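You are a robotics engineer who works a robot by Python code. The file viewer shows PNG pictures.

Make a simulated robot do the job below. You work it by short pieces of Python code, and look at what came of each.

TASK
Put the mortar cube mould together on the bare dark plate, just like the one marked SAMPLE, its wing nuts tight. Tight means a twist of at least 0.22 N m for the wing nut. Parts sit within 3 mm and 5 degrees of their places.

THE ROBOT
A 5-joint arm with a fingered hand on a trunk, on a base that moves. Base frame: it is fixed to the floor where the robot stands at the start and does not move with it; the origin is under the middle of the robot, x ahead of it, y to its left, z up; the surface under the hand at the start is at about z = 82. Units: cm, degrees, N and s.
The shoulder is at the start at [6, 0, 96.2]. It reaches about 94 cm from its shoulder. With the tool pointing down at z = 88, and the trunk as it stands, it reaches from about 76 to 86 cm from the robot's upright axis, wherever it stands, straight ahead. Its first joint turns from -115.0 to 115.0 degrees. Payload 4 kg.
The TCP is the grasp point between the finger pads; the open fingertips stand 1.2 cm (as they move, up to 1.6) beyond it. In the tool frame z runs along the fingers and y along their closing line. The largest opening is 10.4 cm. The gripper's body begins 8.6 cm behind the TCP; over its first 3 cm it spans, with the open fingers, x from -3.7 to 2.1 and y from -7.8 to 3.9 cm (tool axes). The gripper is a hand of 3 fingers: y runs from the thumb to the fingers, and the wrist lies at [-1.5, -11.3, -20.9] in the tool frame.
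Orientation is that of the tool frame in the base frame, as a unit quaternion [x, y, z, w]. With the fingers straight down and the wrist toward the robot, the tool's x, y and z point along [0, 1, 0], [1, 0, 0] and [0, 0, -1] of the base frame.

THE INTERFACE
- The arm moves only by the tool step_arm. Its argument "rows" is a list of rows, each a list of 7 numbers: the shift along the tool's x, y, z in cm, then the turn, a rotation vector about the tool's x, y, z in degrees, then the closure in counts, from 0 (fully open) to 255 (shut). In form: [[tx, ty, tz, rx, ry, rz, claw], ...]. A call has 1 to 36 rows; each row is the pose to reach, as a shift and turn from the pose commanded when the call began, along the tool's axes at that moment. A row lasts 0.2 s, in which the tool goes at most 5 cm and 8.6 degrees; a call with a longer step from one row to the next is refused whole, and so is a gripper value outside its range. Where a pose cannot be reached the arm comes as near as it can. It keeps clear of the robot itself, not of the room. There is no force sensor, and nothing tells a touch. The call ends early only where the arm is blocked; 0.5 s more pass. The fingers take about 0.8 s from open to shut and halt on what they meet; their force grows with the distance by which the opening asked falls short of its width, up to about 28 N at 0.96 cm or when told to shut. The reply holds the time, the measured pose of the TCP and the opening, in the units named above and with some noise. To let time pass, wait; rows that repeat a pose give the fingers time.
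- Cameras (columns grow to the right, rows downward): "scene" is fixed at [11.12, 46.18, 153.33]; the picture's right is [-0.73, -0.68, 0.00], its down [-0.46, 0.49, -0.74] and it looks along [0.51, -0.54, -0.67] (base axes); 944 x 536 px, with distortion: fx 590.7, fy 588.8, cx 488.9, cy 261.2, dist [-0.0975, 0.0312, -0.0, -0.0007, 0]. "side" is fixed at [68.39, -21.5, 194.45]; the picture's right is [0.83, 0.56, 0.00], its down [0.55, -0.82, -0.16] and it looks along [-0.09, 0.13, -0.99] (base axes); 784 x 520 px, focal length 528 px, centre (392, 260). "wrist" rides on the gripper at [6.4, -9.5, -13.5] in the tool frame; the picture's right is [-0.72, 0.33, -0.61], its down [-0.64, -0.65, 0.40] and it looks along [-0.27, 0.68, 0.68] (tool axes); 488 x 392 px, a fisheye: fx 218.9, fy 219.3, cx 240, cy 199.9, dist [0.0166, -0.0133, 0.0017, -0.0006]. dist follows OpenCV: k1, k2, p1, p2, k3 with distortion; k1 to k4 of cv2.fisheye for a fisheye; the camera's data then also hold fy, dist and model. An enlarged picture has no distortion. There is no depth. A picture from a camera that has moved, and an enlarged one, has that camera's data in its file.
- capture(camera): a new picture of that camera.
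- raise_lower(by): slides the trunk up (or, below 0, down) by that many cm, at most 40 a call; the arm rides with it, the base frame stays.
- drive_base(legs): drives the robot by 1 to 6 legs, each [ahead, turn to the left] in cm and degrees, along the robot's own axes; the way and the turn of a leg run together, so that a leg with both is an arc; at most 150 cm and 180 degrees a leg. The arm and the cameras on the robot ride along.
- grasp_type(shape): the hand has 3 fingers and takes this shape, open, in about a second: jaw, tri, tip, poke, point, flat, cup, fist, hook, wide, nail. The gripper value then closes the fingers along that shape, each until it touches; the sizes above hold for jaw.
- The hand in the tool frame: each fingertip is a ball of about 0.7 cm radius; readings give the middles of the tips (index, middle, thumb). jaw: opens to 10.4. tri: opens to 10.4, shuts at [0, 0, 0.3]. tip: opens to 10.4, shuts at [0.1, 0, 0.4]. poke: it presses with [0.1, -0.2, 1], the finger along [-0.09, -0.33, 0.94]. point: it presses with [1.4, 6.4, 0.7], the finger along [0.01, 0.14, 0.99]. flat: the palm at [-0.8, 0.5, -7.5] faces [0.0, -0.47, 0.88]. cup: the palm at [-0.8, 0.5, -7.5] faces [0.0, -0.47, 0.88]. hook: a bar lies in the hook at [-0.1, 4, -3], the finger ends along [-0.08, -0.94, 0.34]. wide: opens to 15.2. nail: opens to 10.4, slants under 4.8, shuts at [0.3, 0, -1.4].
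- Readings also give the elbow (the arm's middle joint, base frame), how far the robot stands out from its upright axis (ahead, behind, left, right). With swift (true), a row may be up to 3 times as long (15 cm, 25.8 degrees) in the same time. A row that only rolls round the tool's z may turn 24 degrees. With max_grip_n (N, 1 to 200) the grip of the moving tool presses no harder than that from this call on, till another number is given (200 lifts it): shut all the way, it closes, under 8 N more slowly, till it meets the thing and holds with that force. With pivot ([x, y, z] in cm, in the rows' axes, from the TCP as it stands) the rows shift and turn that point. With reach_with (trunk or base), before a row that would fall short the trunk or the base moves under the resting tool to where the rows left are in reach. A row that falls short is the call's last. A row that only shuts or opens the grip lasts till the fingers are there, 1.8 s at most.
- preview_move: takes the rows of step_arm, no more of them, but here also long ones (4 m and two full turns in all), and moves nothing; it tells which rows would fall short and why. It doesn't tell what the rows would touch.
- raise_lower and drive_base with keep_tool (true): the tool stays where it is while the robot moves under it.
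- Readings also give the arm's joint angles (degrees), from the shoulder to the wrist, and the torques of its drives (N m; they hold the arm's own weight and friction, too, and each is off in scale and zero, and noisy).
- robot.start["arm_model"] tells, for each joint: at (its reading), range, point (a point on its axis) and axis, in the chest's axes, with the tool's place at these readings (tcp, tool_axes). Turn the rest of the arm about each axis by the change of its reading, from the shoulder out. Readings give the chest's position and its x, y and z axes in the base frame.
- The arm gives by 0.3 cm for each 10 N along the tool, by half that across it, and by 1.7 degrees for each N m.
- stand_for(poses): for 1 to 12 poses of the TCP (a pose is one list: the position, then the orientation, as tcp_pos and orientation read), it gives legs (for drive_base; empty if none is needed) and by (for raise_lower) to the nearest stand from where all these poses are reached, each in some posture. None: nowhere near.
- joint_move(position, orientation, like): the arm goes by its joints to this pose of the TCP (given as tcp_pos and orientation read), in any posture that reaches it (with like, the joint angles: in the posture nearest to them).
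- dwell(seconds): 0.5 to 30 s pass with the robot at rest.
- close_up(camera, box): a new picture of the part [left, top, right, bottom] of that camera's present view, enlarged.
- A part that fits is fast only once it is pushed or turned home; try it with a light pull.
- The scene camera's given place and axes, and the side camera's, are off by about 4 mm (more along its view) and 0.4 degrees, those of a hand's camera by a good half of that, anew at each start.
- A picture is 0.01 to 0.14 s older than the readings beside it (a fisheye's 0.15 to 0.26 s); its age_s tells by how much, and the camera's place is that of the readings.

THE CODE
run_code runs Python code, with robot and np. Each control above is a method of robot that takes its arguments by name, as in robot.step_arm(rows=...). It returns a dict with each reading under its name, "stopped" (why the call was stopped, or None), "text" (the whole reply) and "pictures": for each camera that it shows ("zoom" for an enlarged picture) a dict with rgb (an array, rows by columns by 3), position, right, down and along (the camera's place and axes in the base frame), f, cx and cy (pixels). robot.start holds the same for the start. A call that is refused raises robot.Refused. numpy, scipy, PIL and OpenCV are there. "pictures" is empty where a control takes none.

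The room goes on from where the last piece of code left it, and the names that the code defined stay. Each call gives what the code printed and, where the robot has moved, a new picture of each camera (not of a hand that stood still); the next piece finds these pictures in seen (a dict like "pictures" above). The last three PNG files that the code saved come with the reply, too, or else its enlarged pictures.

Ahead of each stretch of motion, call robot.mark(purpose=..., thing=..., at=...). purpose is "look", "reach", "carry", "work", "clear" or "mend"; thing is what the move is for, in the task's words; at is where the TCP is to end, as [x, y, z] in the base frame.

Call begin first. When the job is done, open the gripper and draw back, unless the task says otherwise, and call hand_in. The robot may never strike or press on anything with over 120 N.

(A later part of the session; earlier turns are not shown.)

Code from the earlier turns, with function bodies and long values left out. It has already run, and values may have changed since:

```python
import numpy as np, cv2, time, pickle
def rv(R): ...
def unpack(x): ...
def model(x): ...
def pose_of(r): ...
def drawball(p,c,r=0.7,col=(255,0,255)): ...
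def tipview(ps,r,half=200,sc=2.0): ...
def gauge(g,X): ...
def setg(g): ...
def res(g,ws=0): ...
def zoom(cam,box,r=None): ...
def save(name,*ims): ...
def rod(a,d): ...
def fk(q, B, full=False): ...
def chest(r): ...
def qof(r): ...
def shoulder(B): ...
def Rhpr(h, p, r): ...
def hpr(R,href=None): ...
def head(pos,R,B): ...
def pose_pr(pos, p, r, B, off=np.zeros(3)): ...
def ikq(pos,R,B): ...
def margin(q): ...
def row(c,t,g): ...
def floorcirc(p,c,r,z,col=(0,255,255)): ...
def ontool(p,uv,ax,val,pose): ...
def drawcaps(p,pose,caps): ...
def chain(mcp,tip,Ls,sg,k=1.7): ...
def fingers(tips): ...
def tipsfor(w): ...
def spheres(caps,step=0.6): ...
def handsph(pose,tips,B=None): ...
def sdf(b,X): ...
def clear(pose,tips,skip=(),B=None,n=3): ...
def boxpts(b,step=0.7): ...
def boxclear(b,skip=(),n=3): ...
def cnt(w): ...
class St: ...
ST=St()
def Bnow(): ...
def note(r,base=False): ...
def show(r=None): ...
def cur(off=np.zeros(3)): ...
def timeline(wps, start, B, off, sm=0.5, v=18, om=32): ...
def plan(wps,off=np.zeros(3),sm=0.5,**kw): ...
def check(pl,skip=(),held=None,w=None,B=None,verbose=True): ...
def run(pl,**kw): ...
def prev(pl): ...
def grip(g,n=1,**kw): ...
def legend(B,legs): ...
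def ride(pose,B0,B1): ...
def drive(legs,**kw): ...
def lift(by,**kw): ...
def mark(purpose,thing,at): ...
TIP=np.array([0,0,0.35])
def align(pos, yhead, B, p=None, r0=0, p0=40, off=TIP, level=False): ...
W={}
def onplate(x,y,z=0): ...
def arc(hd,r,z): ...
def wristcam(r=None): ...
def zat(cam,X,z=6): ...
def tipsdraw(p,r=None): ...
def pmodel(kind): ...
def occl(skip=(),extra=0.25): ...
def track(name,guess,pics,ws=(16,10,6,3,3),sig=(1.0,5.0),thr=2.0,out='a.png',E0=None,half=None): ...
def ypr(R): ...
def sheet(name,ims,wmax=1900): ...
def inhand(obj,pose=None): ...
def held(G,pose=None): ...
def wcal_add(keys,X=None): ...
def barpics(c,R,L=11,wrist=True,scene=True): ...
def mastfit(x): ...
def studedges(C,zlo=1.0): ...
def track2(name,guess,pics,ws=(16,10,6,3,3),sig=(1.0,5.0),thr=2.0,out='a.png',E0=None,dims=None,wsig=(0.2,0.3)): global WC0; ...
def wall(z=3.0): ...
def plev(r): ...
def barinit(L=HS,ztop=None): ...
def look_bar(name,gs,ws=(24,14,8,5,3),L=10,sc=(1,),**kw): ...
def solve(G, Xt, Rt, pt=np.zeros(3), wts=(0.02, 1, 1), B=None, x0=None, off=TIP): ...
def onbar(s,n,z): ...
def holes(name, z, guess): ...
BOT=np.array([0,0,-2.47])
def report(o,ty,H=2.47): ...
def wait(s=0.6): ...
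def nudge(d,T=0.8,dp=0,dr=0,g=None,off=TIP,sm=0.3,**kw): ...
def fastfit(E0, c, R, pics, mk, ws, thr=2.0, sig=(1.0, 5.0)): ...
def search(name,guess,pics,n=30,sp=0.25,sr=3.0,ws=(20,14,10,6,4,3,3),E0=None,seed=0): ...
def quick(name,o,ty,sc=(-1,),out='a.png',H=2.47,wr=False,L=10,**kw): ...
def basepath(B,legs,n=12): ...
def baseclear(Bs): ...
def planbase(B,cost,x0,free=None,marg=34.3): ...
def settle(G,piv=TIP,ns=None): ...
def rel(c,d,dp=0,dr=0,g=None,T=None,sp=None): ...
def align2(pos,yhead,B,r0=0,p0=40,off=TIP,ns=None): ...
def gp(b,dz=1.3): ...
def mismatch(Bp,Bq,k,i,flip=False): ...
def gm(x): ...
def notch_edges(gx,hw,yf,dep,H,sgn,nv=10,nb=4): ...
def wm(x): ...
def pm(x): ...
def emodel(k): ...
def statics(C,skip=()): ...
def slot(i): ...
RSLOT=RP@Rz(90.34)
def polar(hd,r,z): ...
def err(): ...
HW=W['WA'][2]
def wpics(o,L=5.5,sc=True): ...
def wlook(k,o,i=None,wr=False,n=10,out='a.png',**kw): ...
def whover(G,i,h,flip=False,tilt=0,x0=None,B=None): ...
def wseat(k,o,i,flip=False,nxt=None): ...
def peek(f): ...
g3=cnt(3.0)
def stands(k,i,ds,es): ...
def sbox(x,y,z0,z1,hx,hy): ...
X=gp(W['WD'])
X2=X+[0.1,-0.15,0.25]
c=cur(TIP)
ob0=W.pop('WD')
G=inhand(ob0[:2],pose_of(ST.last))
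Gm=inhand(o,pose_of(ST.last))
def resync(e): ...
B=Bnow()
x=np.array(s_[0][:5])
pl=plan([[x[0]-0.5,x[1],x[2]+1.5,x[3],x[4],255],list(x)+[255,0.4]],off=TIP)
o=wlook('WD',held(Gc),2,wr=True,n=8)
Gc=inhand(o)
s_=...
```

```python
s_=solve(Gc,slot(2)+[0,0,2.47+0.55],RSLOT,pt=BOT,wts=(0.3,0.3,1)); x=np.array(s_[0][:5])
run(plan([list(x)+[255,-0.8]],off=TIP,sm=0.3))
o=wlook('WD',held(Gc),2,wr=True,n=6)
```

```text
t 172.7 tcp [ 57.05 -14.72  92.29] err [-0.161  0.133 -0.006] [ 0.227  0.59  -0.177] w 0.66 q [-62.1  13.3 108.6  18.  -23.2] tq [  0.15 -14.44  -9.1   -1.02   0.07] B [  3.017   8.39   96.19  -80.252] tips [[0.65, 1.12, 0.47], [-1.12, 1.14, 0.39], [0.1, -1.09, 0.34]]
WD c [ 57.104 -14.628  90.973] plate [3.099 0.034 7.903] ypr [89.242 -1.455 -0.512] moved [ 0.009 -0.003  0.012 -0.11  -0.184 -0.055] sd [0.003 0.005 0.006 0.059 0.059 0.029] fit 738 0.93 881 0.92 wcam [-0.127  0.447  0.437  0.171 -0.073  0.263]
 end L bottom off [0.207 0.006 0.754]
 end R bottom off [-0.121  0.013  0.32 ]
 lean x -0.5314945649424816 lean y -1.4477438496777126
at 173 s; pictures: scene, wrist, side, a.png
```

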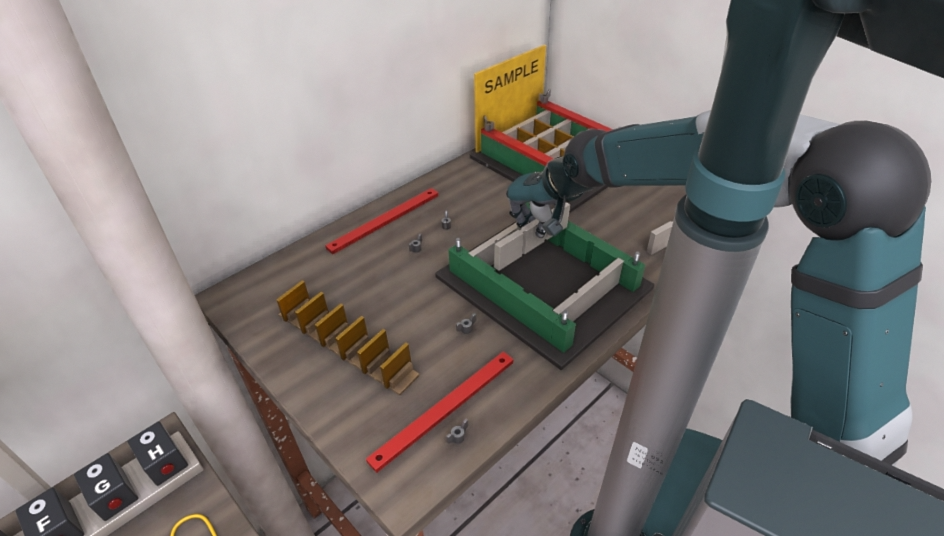

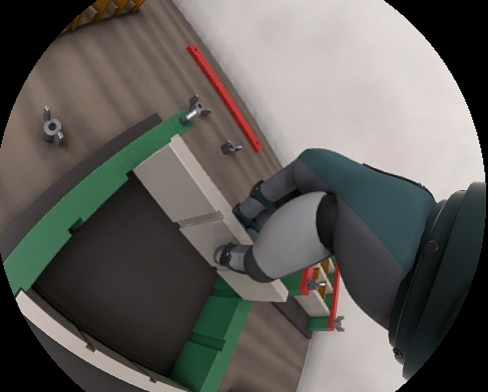

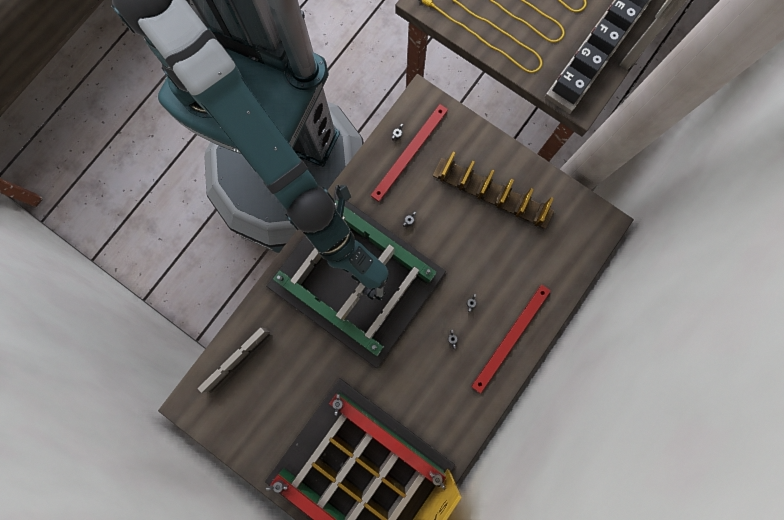

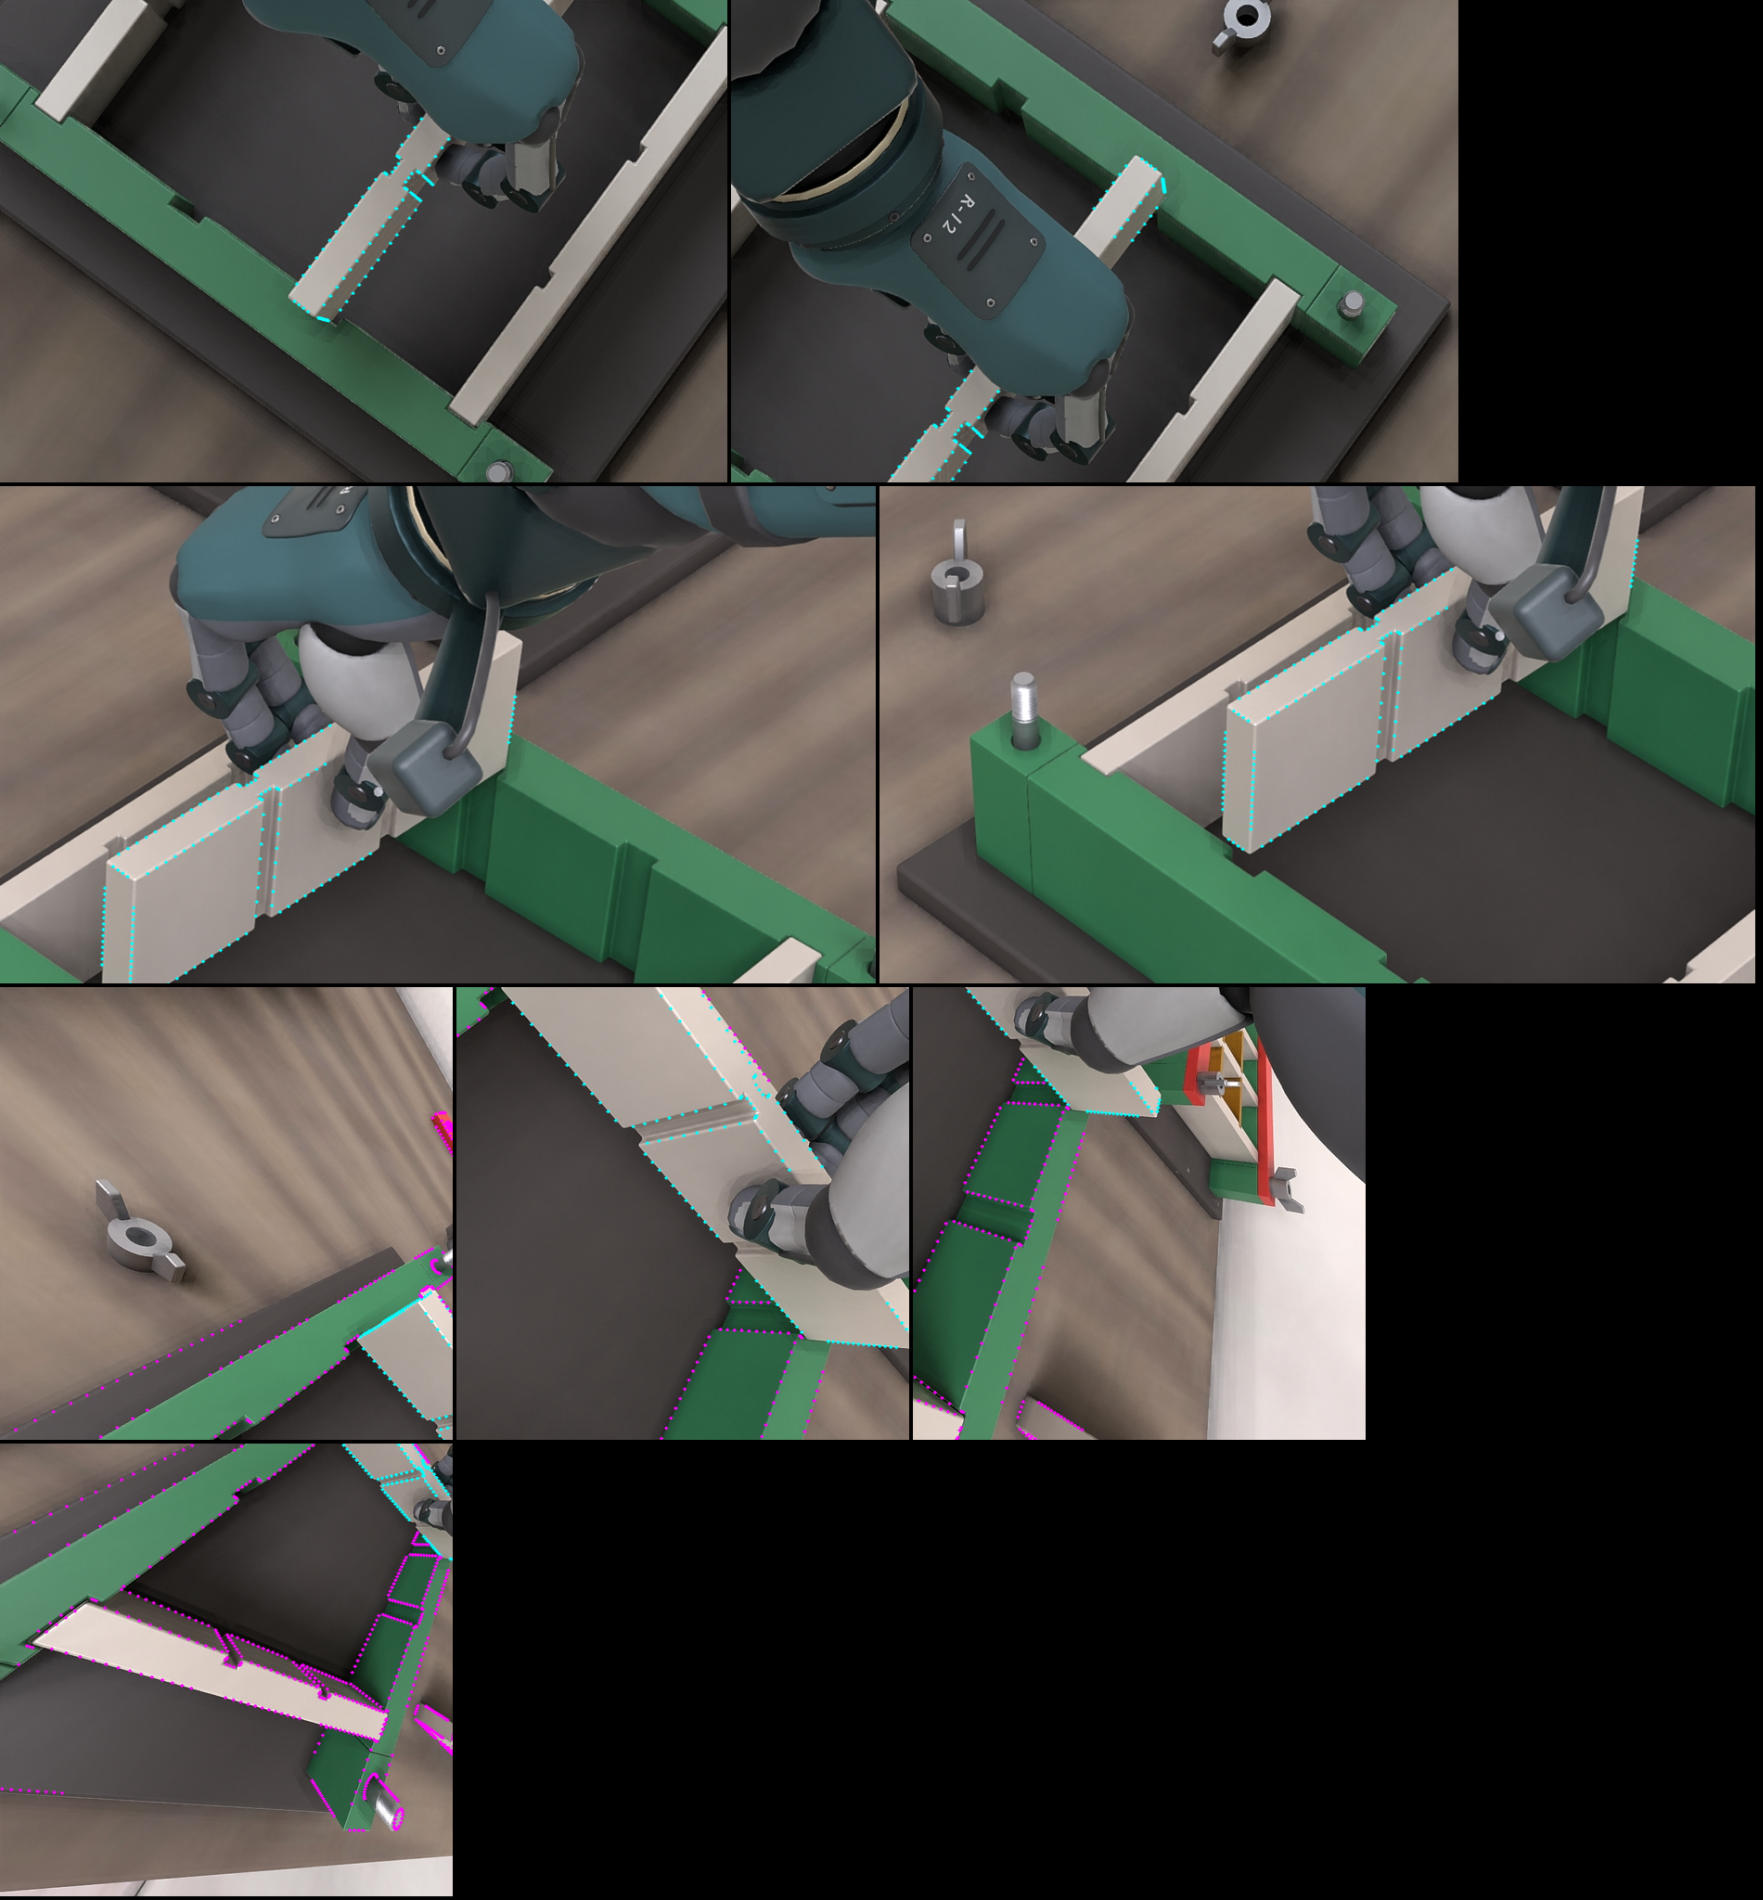

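```python
Gc=inhand(o)
s_=solve(Gc,slot(2)+[0,0.02,2.47+0.45],RSLOT,pt=BOT,wts=(0.3,0.3,1)); print(np.round(s_[0][:5],2),s_[1],cur(TIP))
x=np.array(s_[0][:5])
run(plan([list(x)+[255,-0.6],[x[0],x[1],x[2]-1.05,x[3],x[4],255,-1.0]],off=TIP,sm=0.3))
o=wlook('WD',held(Gc),2,wr=True,n=6)
```

```text
[ 57.21 -14.88  91.88  40.63 -24.58] [-0.184 -0.656  0.046] [ 57.22  -14.944  91.958  40.73  -23.258]
t 175.0 tcp [ 57.05 -14.93  91.18] err [-0.147 -0.142  0.018] [ 0.169  0.372 -0.216] w 0.66 q [-62.2  14.2 109.5  16.1 -24.5] tq [  0.35 -15.25  -8.76  -1.11   0.11] B [  3.02    8.388  96.19  -80.252] tips [[0.65, 1.12, 0.47], [-1.12, 1.14, 0.39], [0.1, -1.09, 0.34]]
WD c [ 57.157 -14.644  89.835] plate [3.152 0.021 6.765] ypr [90.277 -0.56  -0.091] moved [-0.034  0.006 -0.049  0.333  0.824 -0.227] sd [0.003 0.005 0.006 0.055 0.059 0.03 ] fit 726 0.92 839 0.9 wcam [-0.01   0.247  0.323  0.279 -0.173  0.147]
 end L bottom off [ 0.087 -0.042 -0.518]
 end R bottom off [ 0.068 -0.042 -0.685]
 lean x -0.08815889825835051 lean y -0.5606151152872354
at 175 s; pictures: scene, wrist, side, a.png
```

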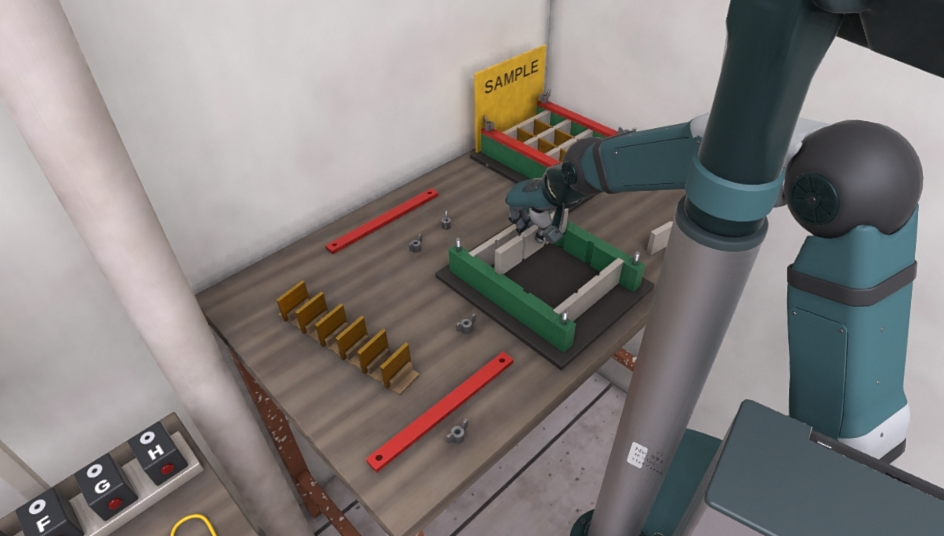

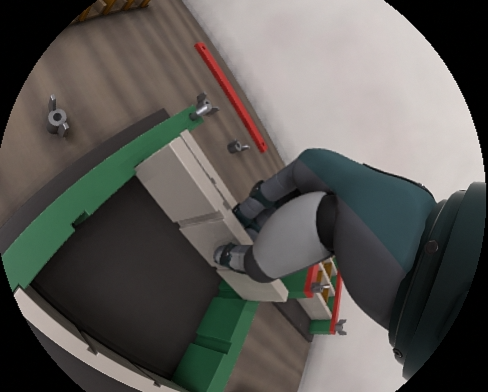

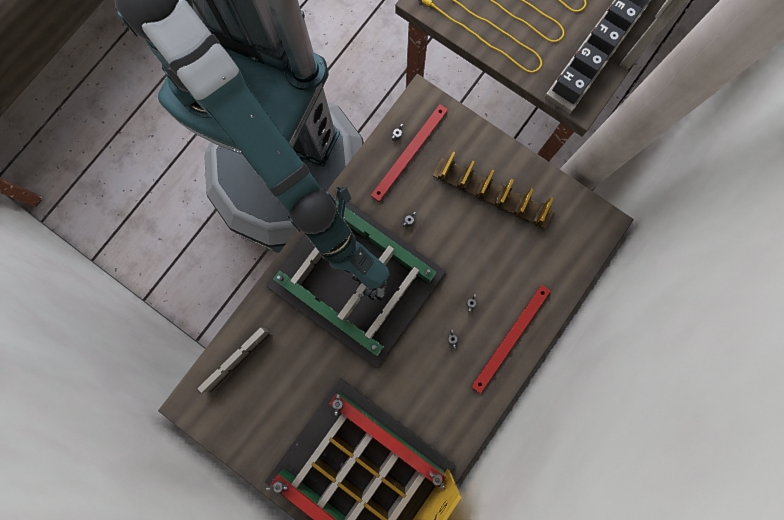

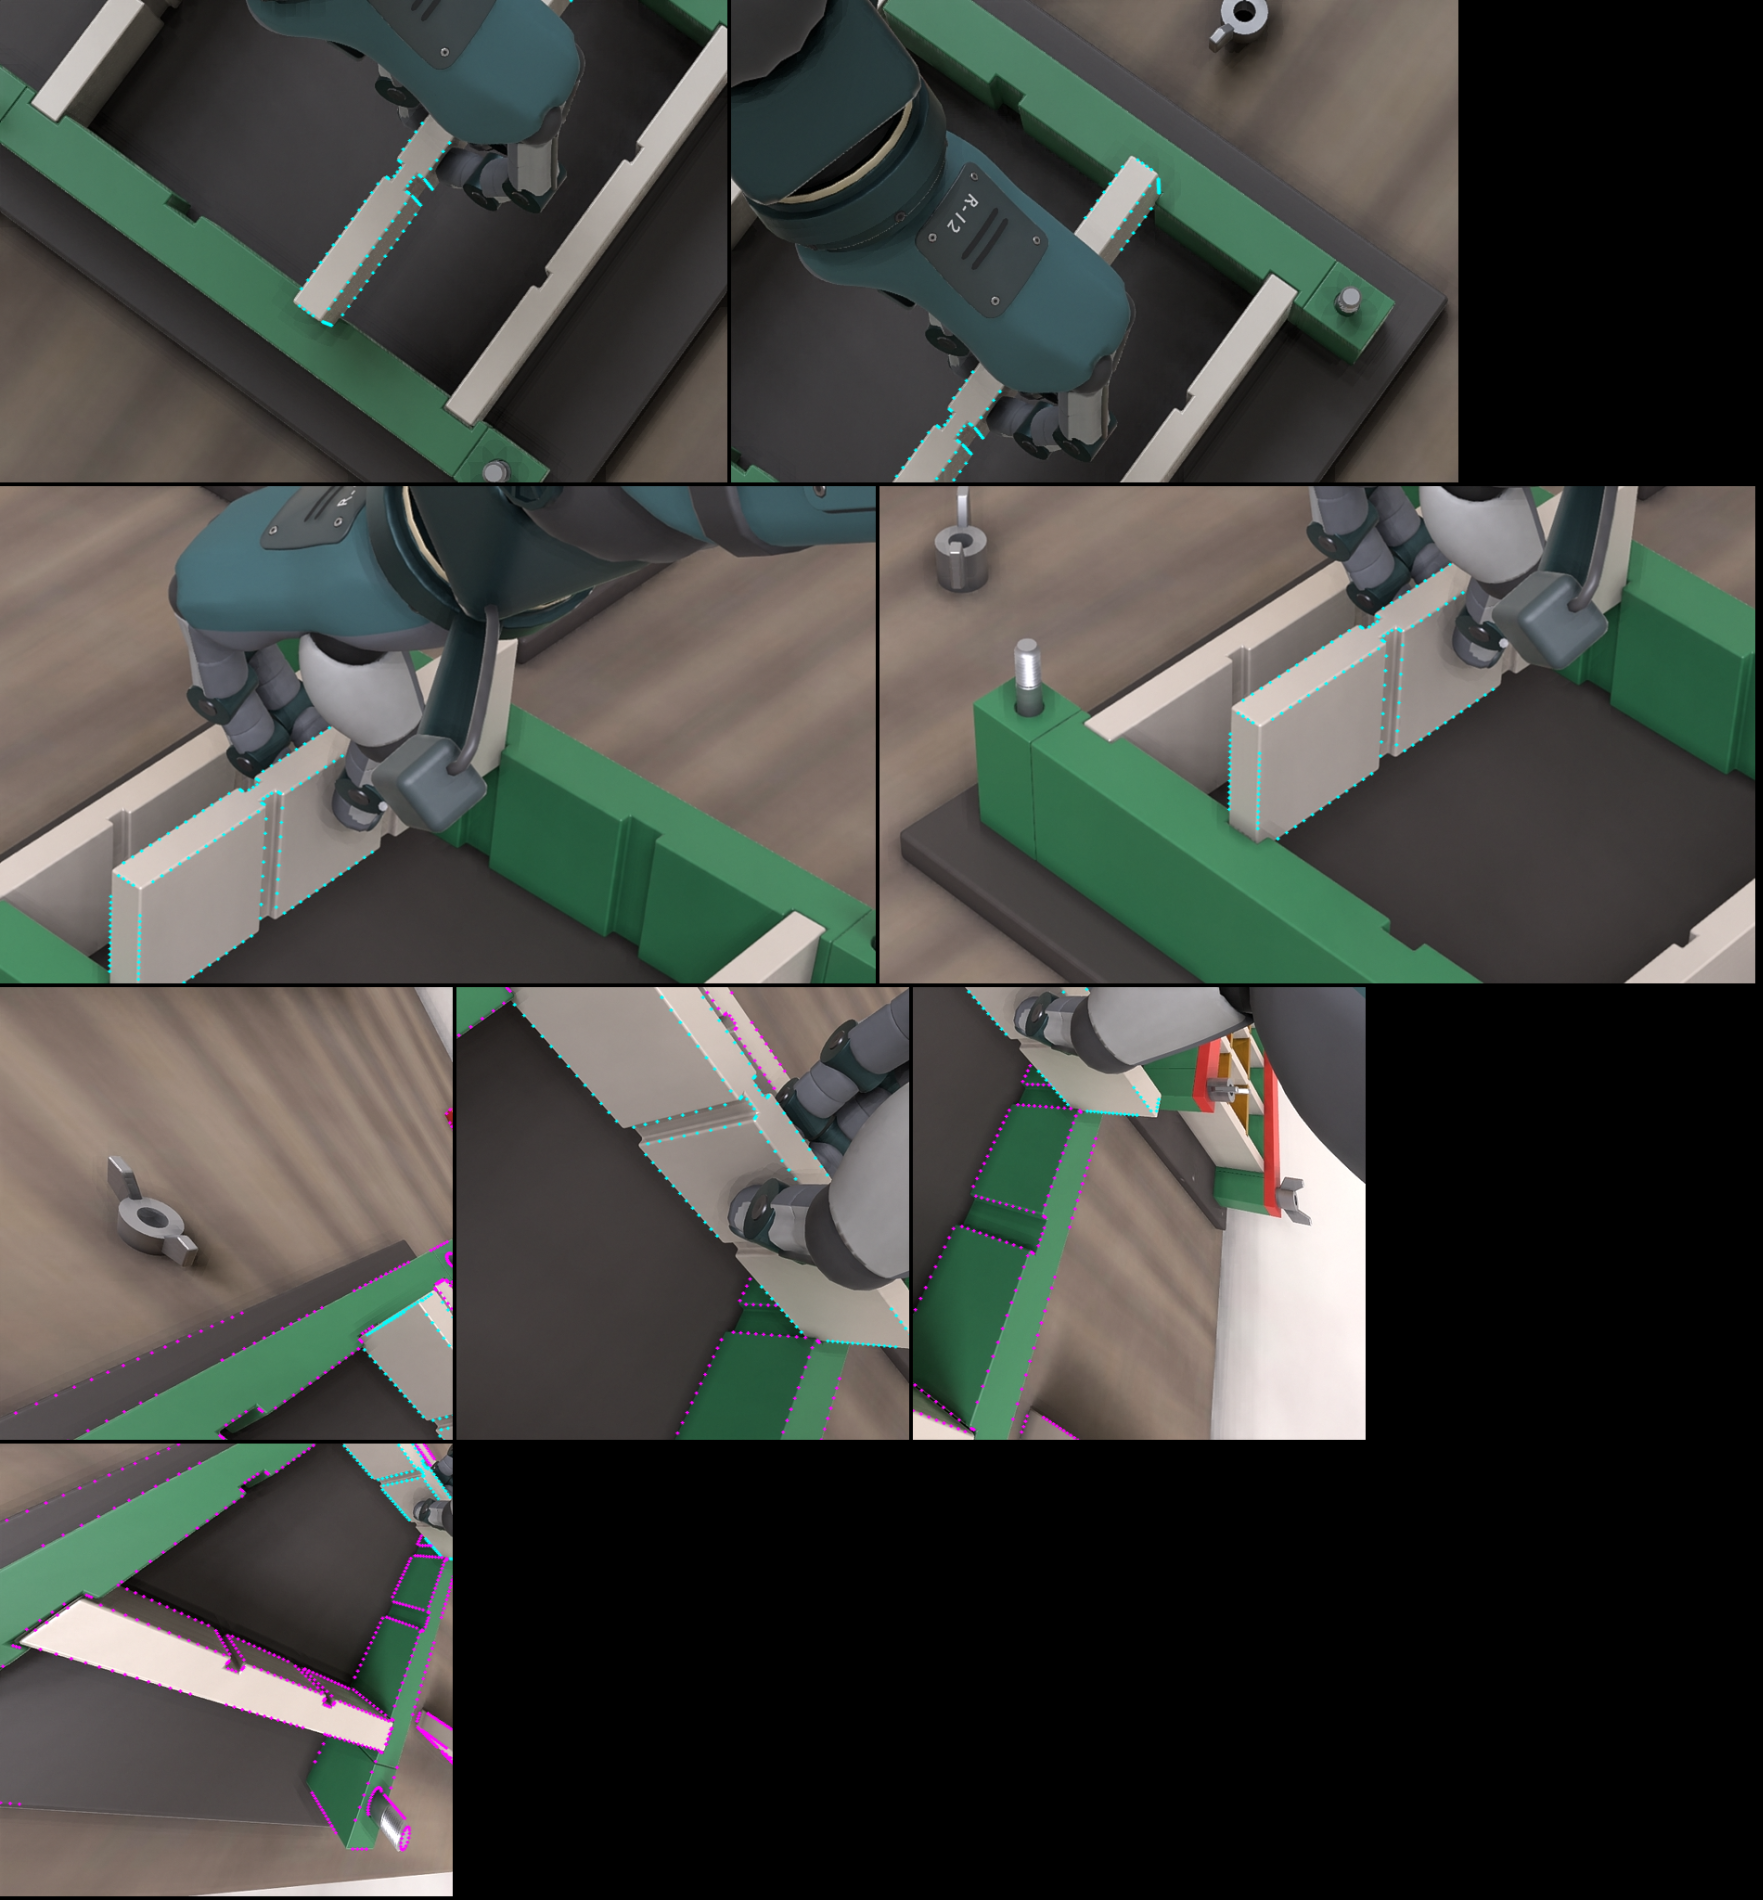

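```python
c=cur(TIP)
run(plan([rel(c,(-0.06,0.08,-3.7),T=1.4),rel(c,(-0.06,0.08,-4.6),T=0.8)],off=TIP,sm=0.3),max_grip_n=9)
o=wlook('WD',(slot(2),RSLOT),2,wr=False,n=6)
B=Bnow()
stands('WC',1,(16,19,22,25),(-23,-25,-27))
```

```text
t 177.8 tcp [ 57.06 -14.74  86.79] err [-0.08  -0.035  0.228] [ 0.172  0.189 -0.417] w 0.59 q [-62.3  17.8 112.7   9.2 -24.4] tq [  0.71 -11.89  -4.19   0.33   0.04] B [  3.018   8.39   96.192 -80.252] tips [[0.62, 1.19, 0.37], [-1.12, 1.14, 0.39], [-0.05, -1.1, 0.31]]
WD c [ 57.074 -14.572  85.501] plate [3.066 0.089 2.431] ypr [90.224 -0.01  -0.129] moved [ 0.    -0.    -0.     0.002 -0.001  0.001] sd [0.004 0.007 0.009 0.095 0.08  0.042] fit 344 0.94 12 1.0 wcam [-0.038  0.3    0.345  0.255 -0.136  0.166]
 end L bottom off [ 0.01   0.003 -4.934]
 end R bottom off [-0.024  0.003 -4.937]
 lean x -0.12911057297854572 lean y -0.010729215996670507
WC 16 [  5.727  -7.379  96.192 -80.252] [ 43.331 -36.668] [-43.   5. 134.  -2. -37.] [(0.86, 'WC'), (2.76, 'table'), (8.47, 'sNR')] [49.614]
    -23 [ 49.6 -14.3  85.3 137.9   3.3] [-100.757    0.017   -0.105]
    -25 [ 50.8 -14.3  86.8  45.2 -35.4] [-2.111 -0.002  0.002]
    -27 [ 50.9 -14.3  86.8  42.3 -37.4] [ 1.116  0.001 -0.001]
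WC 19 [  6.235 -10.336  96.192 -80.252] [ 42.321 -33.444] [-45.   2. 137.  -1. -33.] [(0.86, 'WC'), (2.79, 'table'), (9.02, 'sNR')] [51.357]
    -23 [ 50.7 -14.3  86.8  48.6 -29.8] [-6.752 -0.007  0.007]
    -25 [ 50.8 -14.3  86.8  44.4 -32.2] [-2.233 -0.002  0.002]
    -27 [ 50.9 -14.3  86.8  41.1 -34.3] [ 1.373  0.001 -0.001]
WC 22 [  6.743 -13.292  96.192 -80.252] [ 41.374 -29.982] [-48.  -1. 140.   0. -30.] [(0.86, 'WC'), (2.82, 'table'), (9.6, 'sNR')] [49.508]
    -23 [ 50.7 -14.3  86.8  48.4 -26.4] [-7.512 -0.01   0.009]
    -25 [ 50.8 -14.3  86.8  43.5 -28.8] [-2.23  -0.002  0.002]
    -27 [ 50.9 -14.3  86.8  39.7 -31. ] [ 1.848  0.002 -0.002]
WC 25 [  7.251 -16.249  96.192 -80.252] [ 40.507 -26.26 ] [-51.  -4. 143.   1. -26.] [(0.86, 'WC'), (2.85, 'table'), (10.21, 'sNR')] [46.551]
    -23 [ 50.6 -14.3  86.8  48.5 -22.8] [-8.352 -0.013  0.011]
    -25 [ 50.8 -14.3  86.8  42.4 -25.3] [-2.026 -0.003  0.002]
    -27 [ 50.9 -14.3  86.8  38.  -27.6] [ 2.648  0.003 -0.002]
at 178 s; pictures: scene, wrist, side, a.png
```

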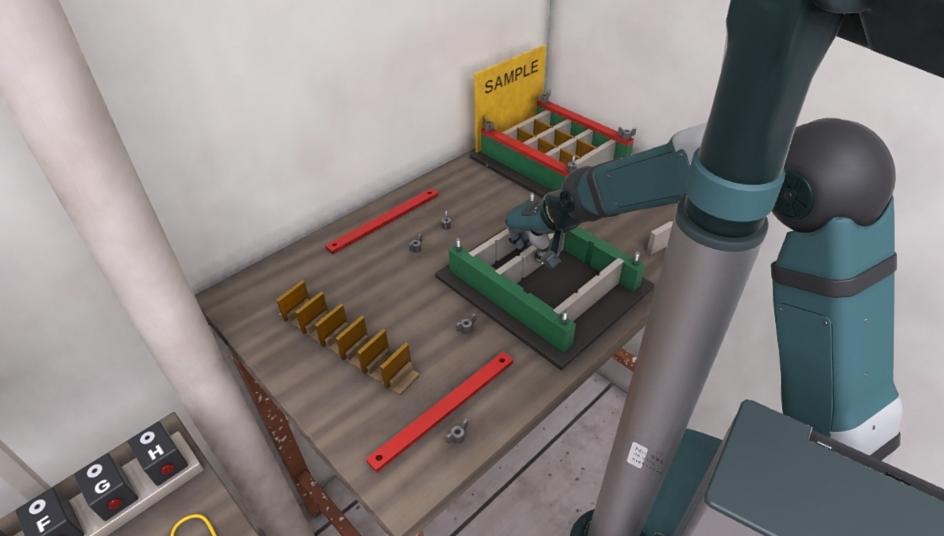

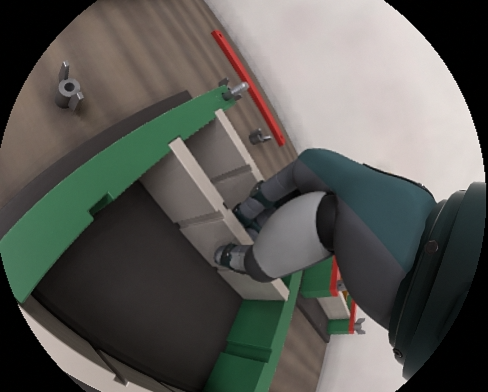

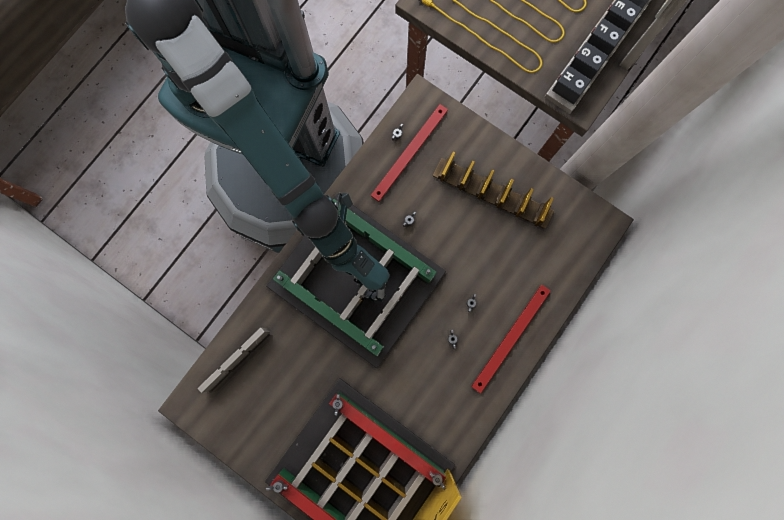

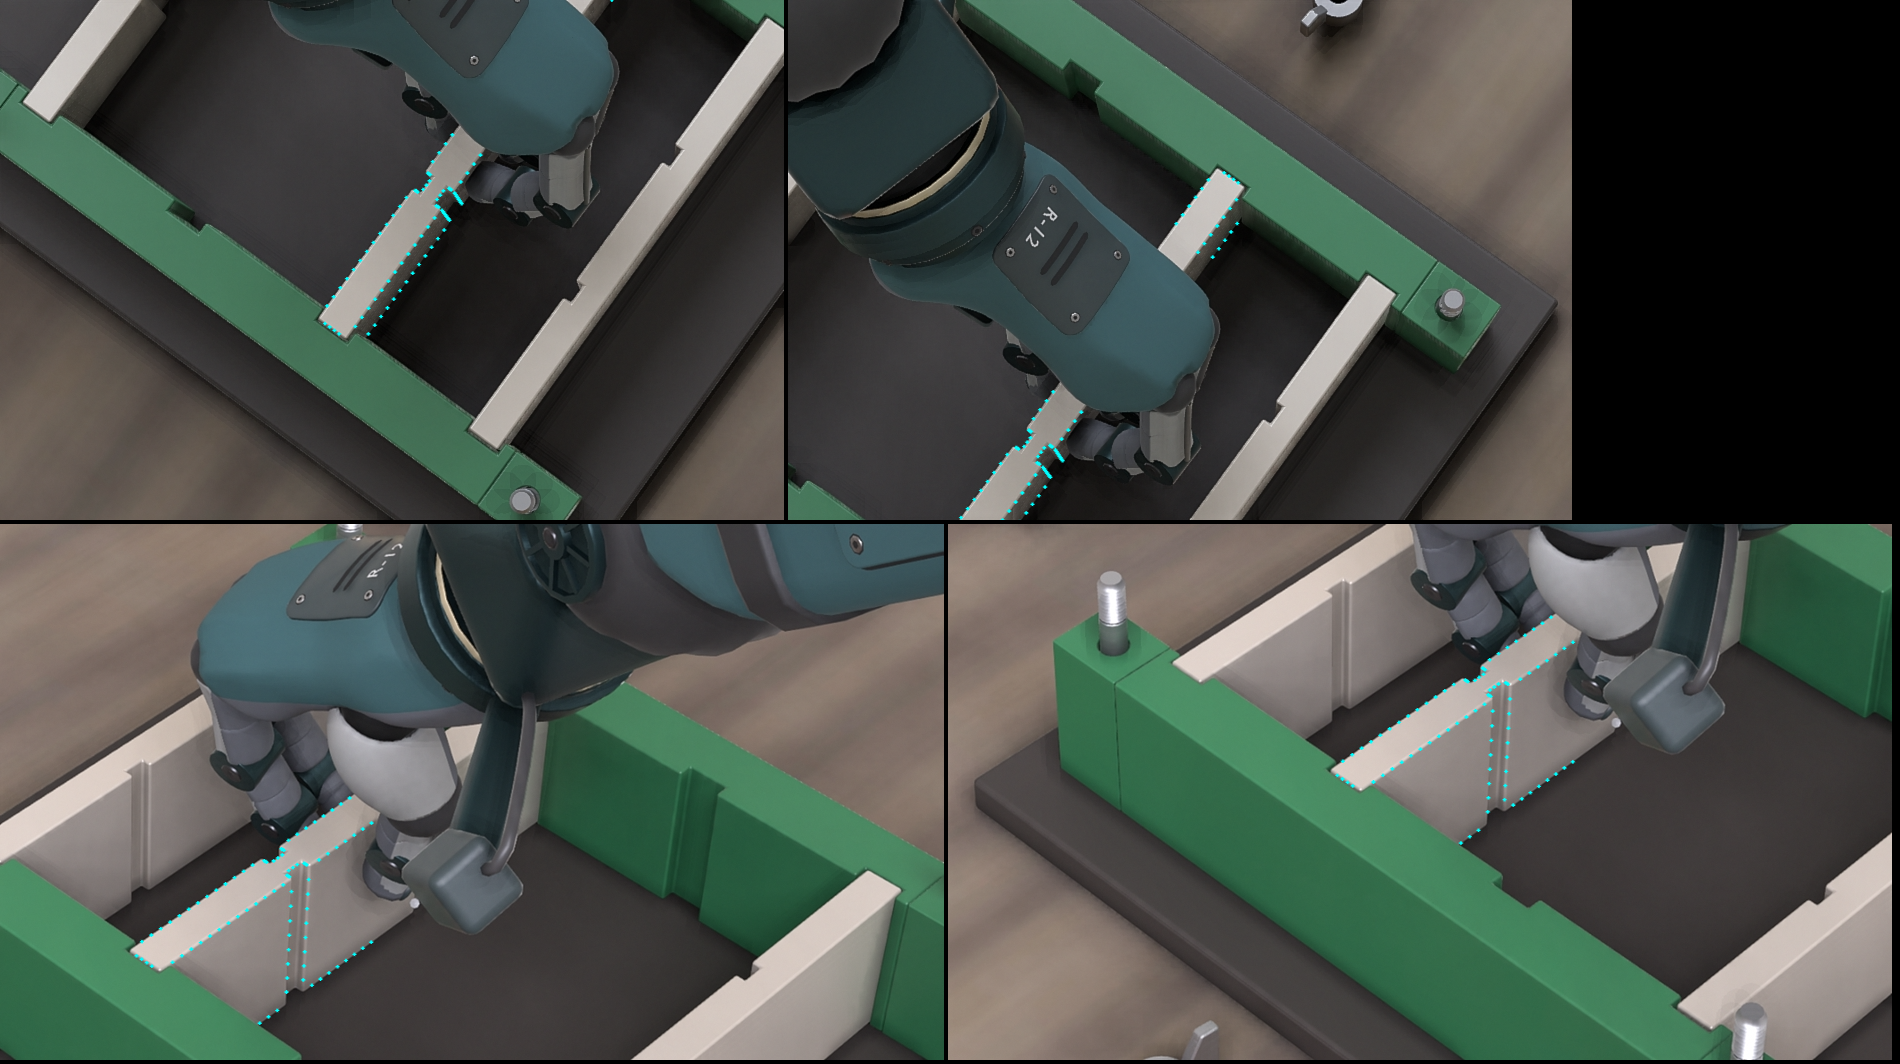

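```python
W['WD']=(o[0],o[1],np.array(HW))
Bp=legend(B,[[19,0]])
X=gp(W['WC']); x,pose=align2(X,78.5-90,Bp)
pre=ride((np.array([X[0],X[1],93.5]),np.eye(3)),Bp,B)[0]; print(pre)
c=cur(TIP)
pl=plan([[None]*5+[g3,-0.6],[c[0],c[1],90.6,c[3],c[4],g3,0.6],[c[0]-1.5,c[1]-0.5,93.5,c[3],c[4],g3],[pre[0],pre[1],93.5,x[0],x[1],g3]],off=TIP)
check(pl)
mark('clear','inner long wall',pre)
run(pl)
mark('reach','last inner long wall',[X[0],X[1],93.5])
drive([[18.6,0]])
B=Bnow()
oc=wlook('WC',W['WC'],None,wr=True,n=4,out='a.png')
o=wlook('WD',W['WD'],2,wr=False,n=4,out='b.png'); W['WD']=(o[0],o[1],np.array(HW))
```

```text
[ 39.572 -23.491  93.5  ]
rows 14 joint margin 10.6 q_end [-45.158  -7.436 131.131  13.977 -33.485] hand [(-0.54, 'WD', 0), (1.18, 'WB', 3), (2.06, 'sNR', 13), (2.24, 'plate', 0), (3.46, 'table', 0)] held []
t 181.6 tcp [ 39.39 -23.41  93.97] err [-0.201 -0.048  0.145] [ 0.287  0.589 -0.131] w 2.91 q [-44.8  -7.5 130.7  15.1 -33.7] tq [ 0.81 -6.61 -7.98 -0.67  0.03] B [  3.016   8.39   96.191 -80.252] tips [[0.68, 2.22, 0.43], [-1.0, 2.21, 0.39], [0.02, -2.25, 0.3]]
wanted [  6.165  -9.941  96.191 -80.252] got [  6.16   -9.96   96.12  -80.154] [6.46, -10.08, -80.3]
t 183.2 tcp [ 42.59 -41.82  93.91] err [-0.201 -0.048  0.145] [ 0.216  0.705 -0.085] w 2.91 q [-44.8  -7.5 130.6  15.2 -33.7] tq [ 0.93 -7.41 -7.4  -0.85  0.07] B [  6.16   -9.96   96.12  -80.154] tips [[0.68, 2.22, 0.43], [-1.0, 2.21, 0.39], [0.02, -2.25, 0.3]]
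WC c [ 42.792 -42.215  84.308] plate [-10.071 -28.116   1.238] ypr [80.828 -0.013 -0.167] moved [-0.003  0.    -0.004 -0.027 -0.048  0.016] sd [0.002 0.005 0.004 0.042 0.049 0.021] fit 1143 0.88 188 0.64 wcam [-0.083  0.259  0.44   0.312 -0.004  0.27 ]
WD c [ 57.069 -14.57   85.518] plate [3.061 0.091 2.448] ypr [90.252  0.01  -0.111] moved [-0.    -0.    -0.    -0.002  0.002 -0.001] sd [0.002 0.004 0.004 0.049 0.05  0.028] fit 673 0.94 12 1.0 wcam [-0.069  0.271  0.411  0.295 -0.044  0.238]
 end L bottom off [ 0.001  0.004 -4.92 ]
 end R bottom off [-0.025  0.004 -4.918]
 lean x -0.11099645948500836 lean y 0.009230980031491452
at 183 s; pictures: scene, wrist, side, a.png, b.png
```

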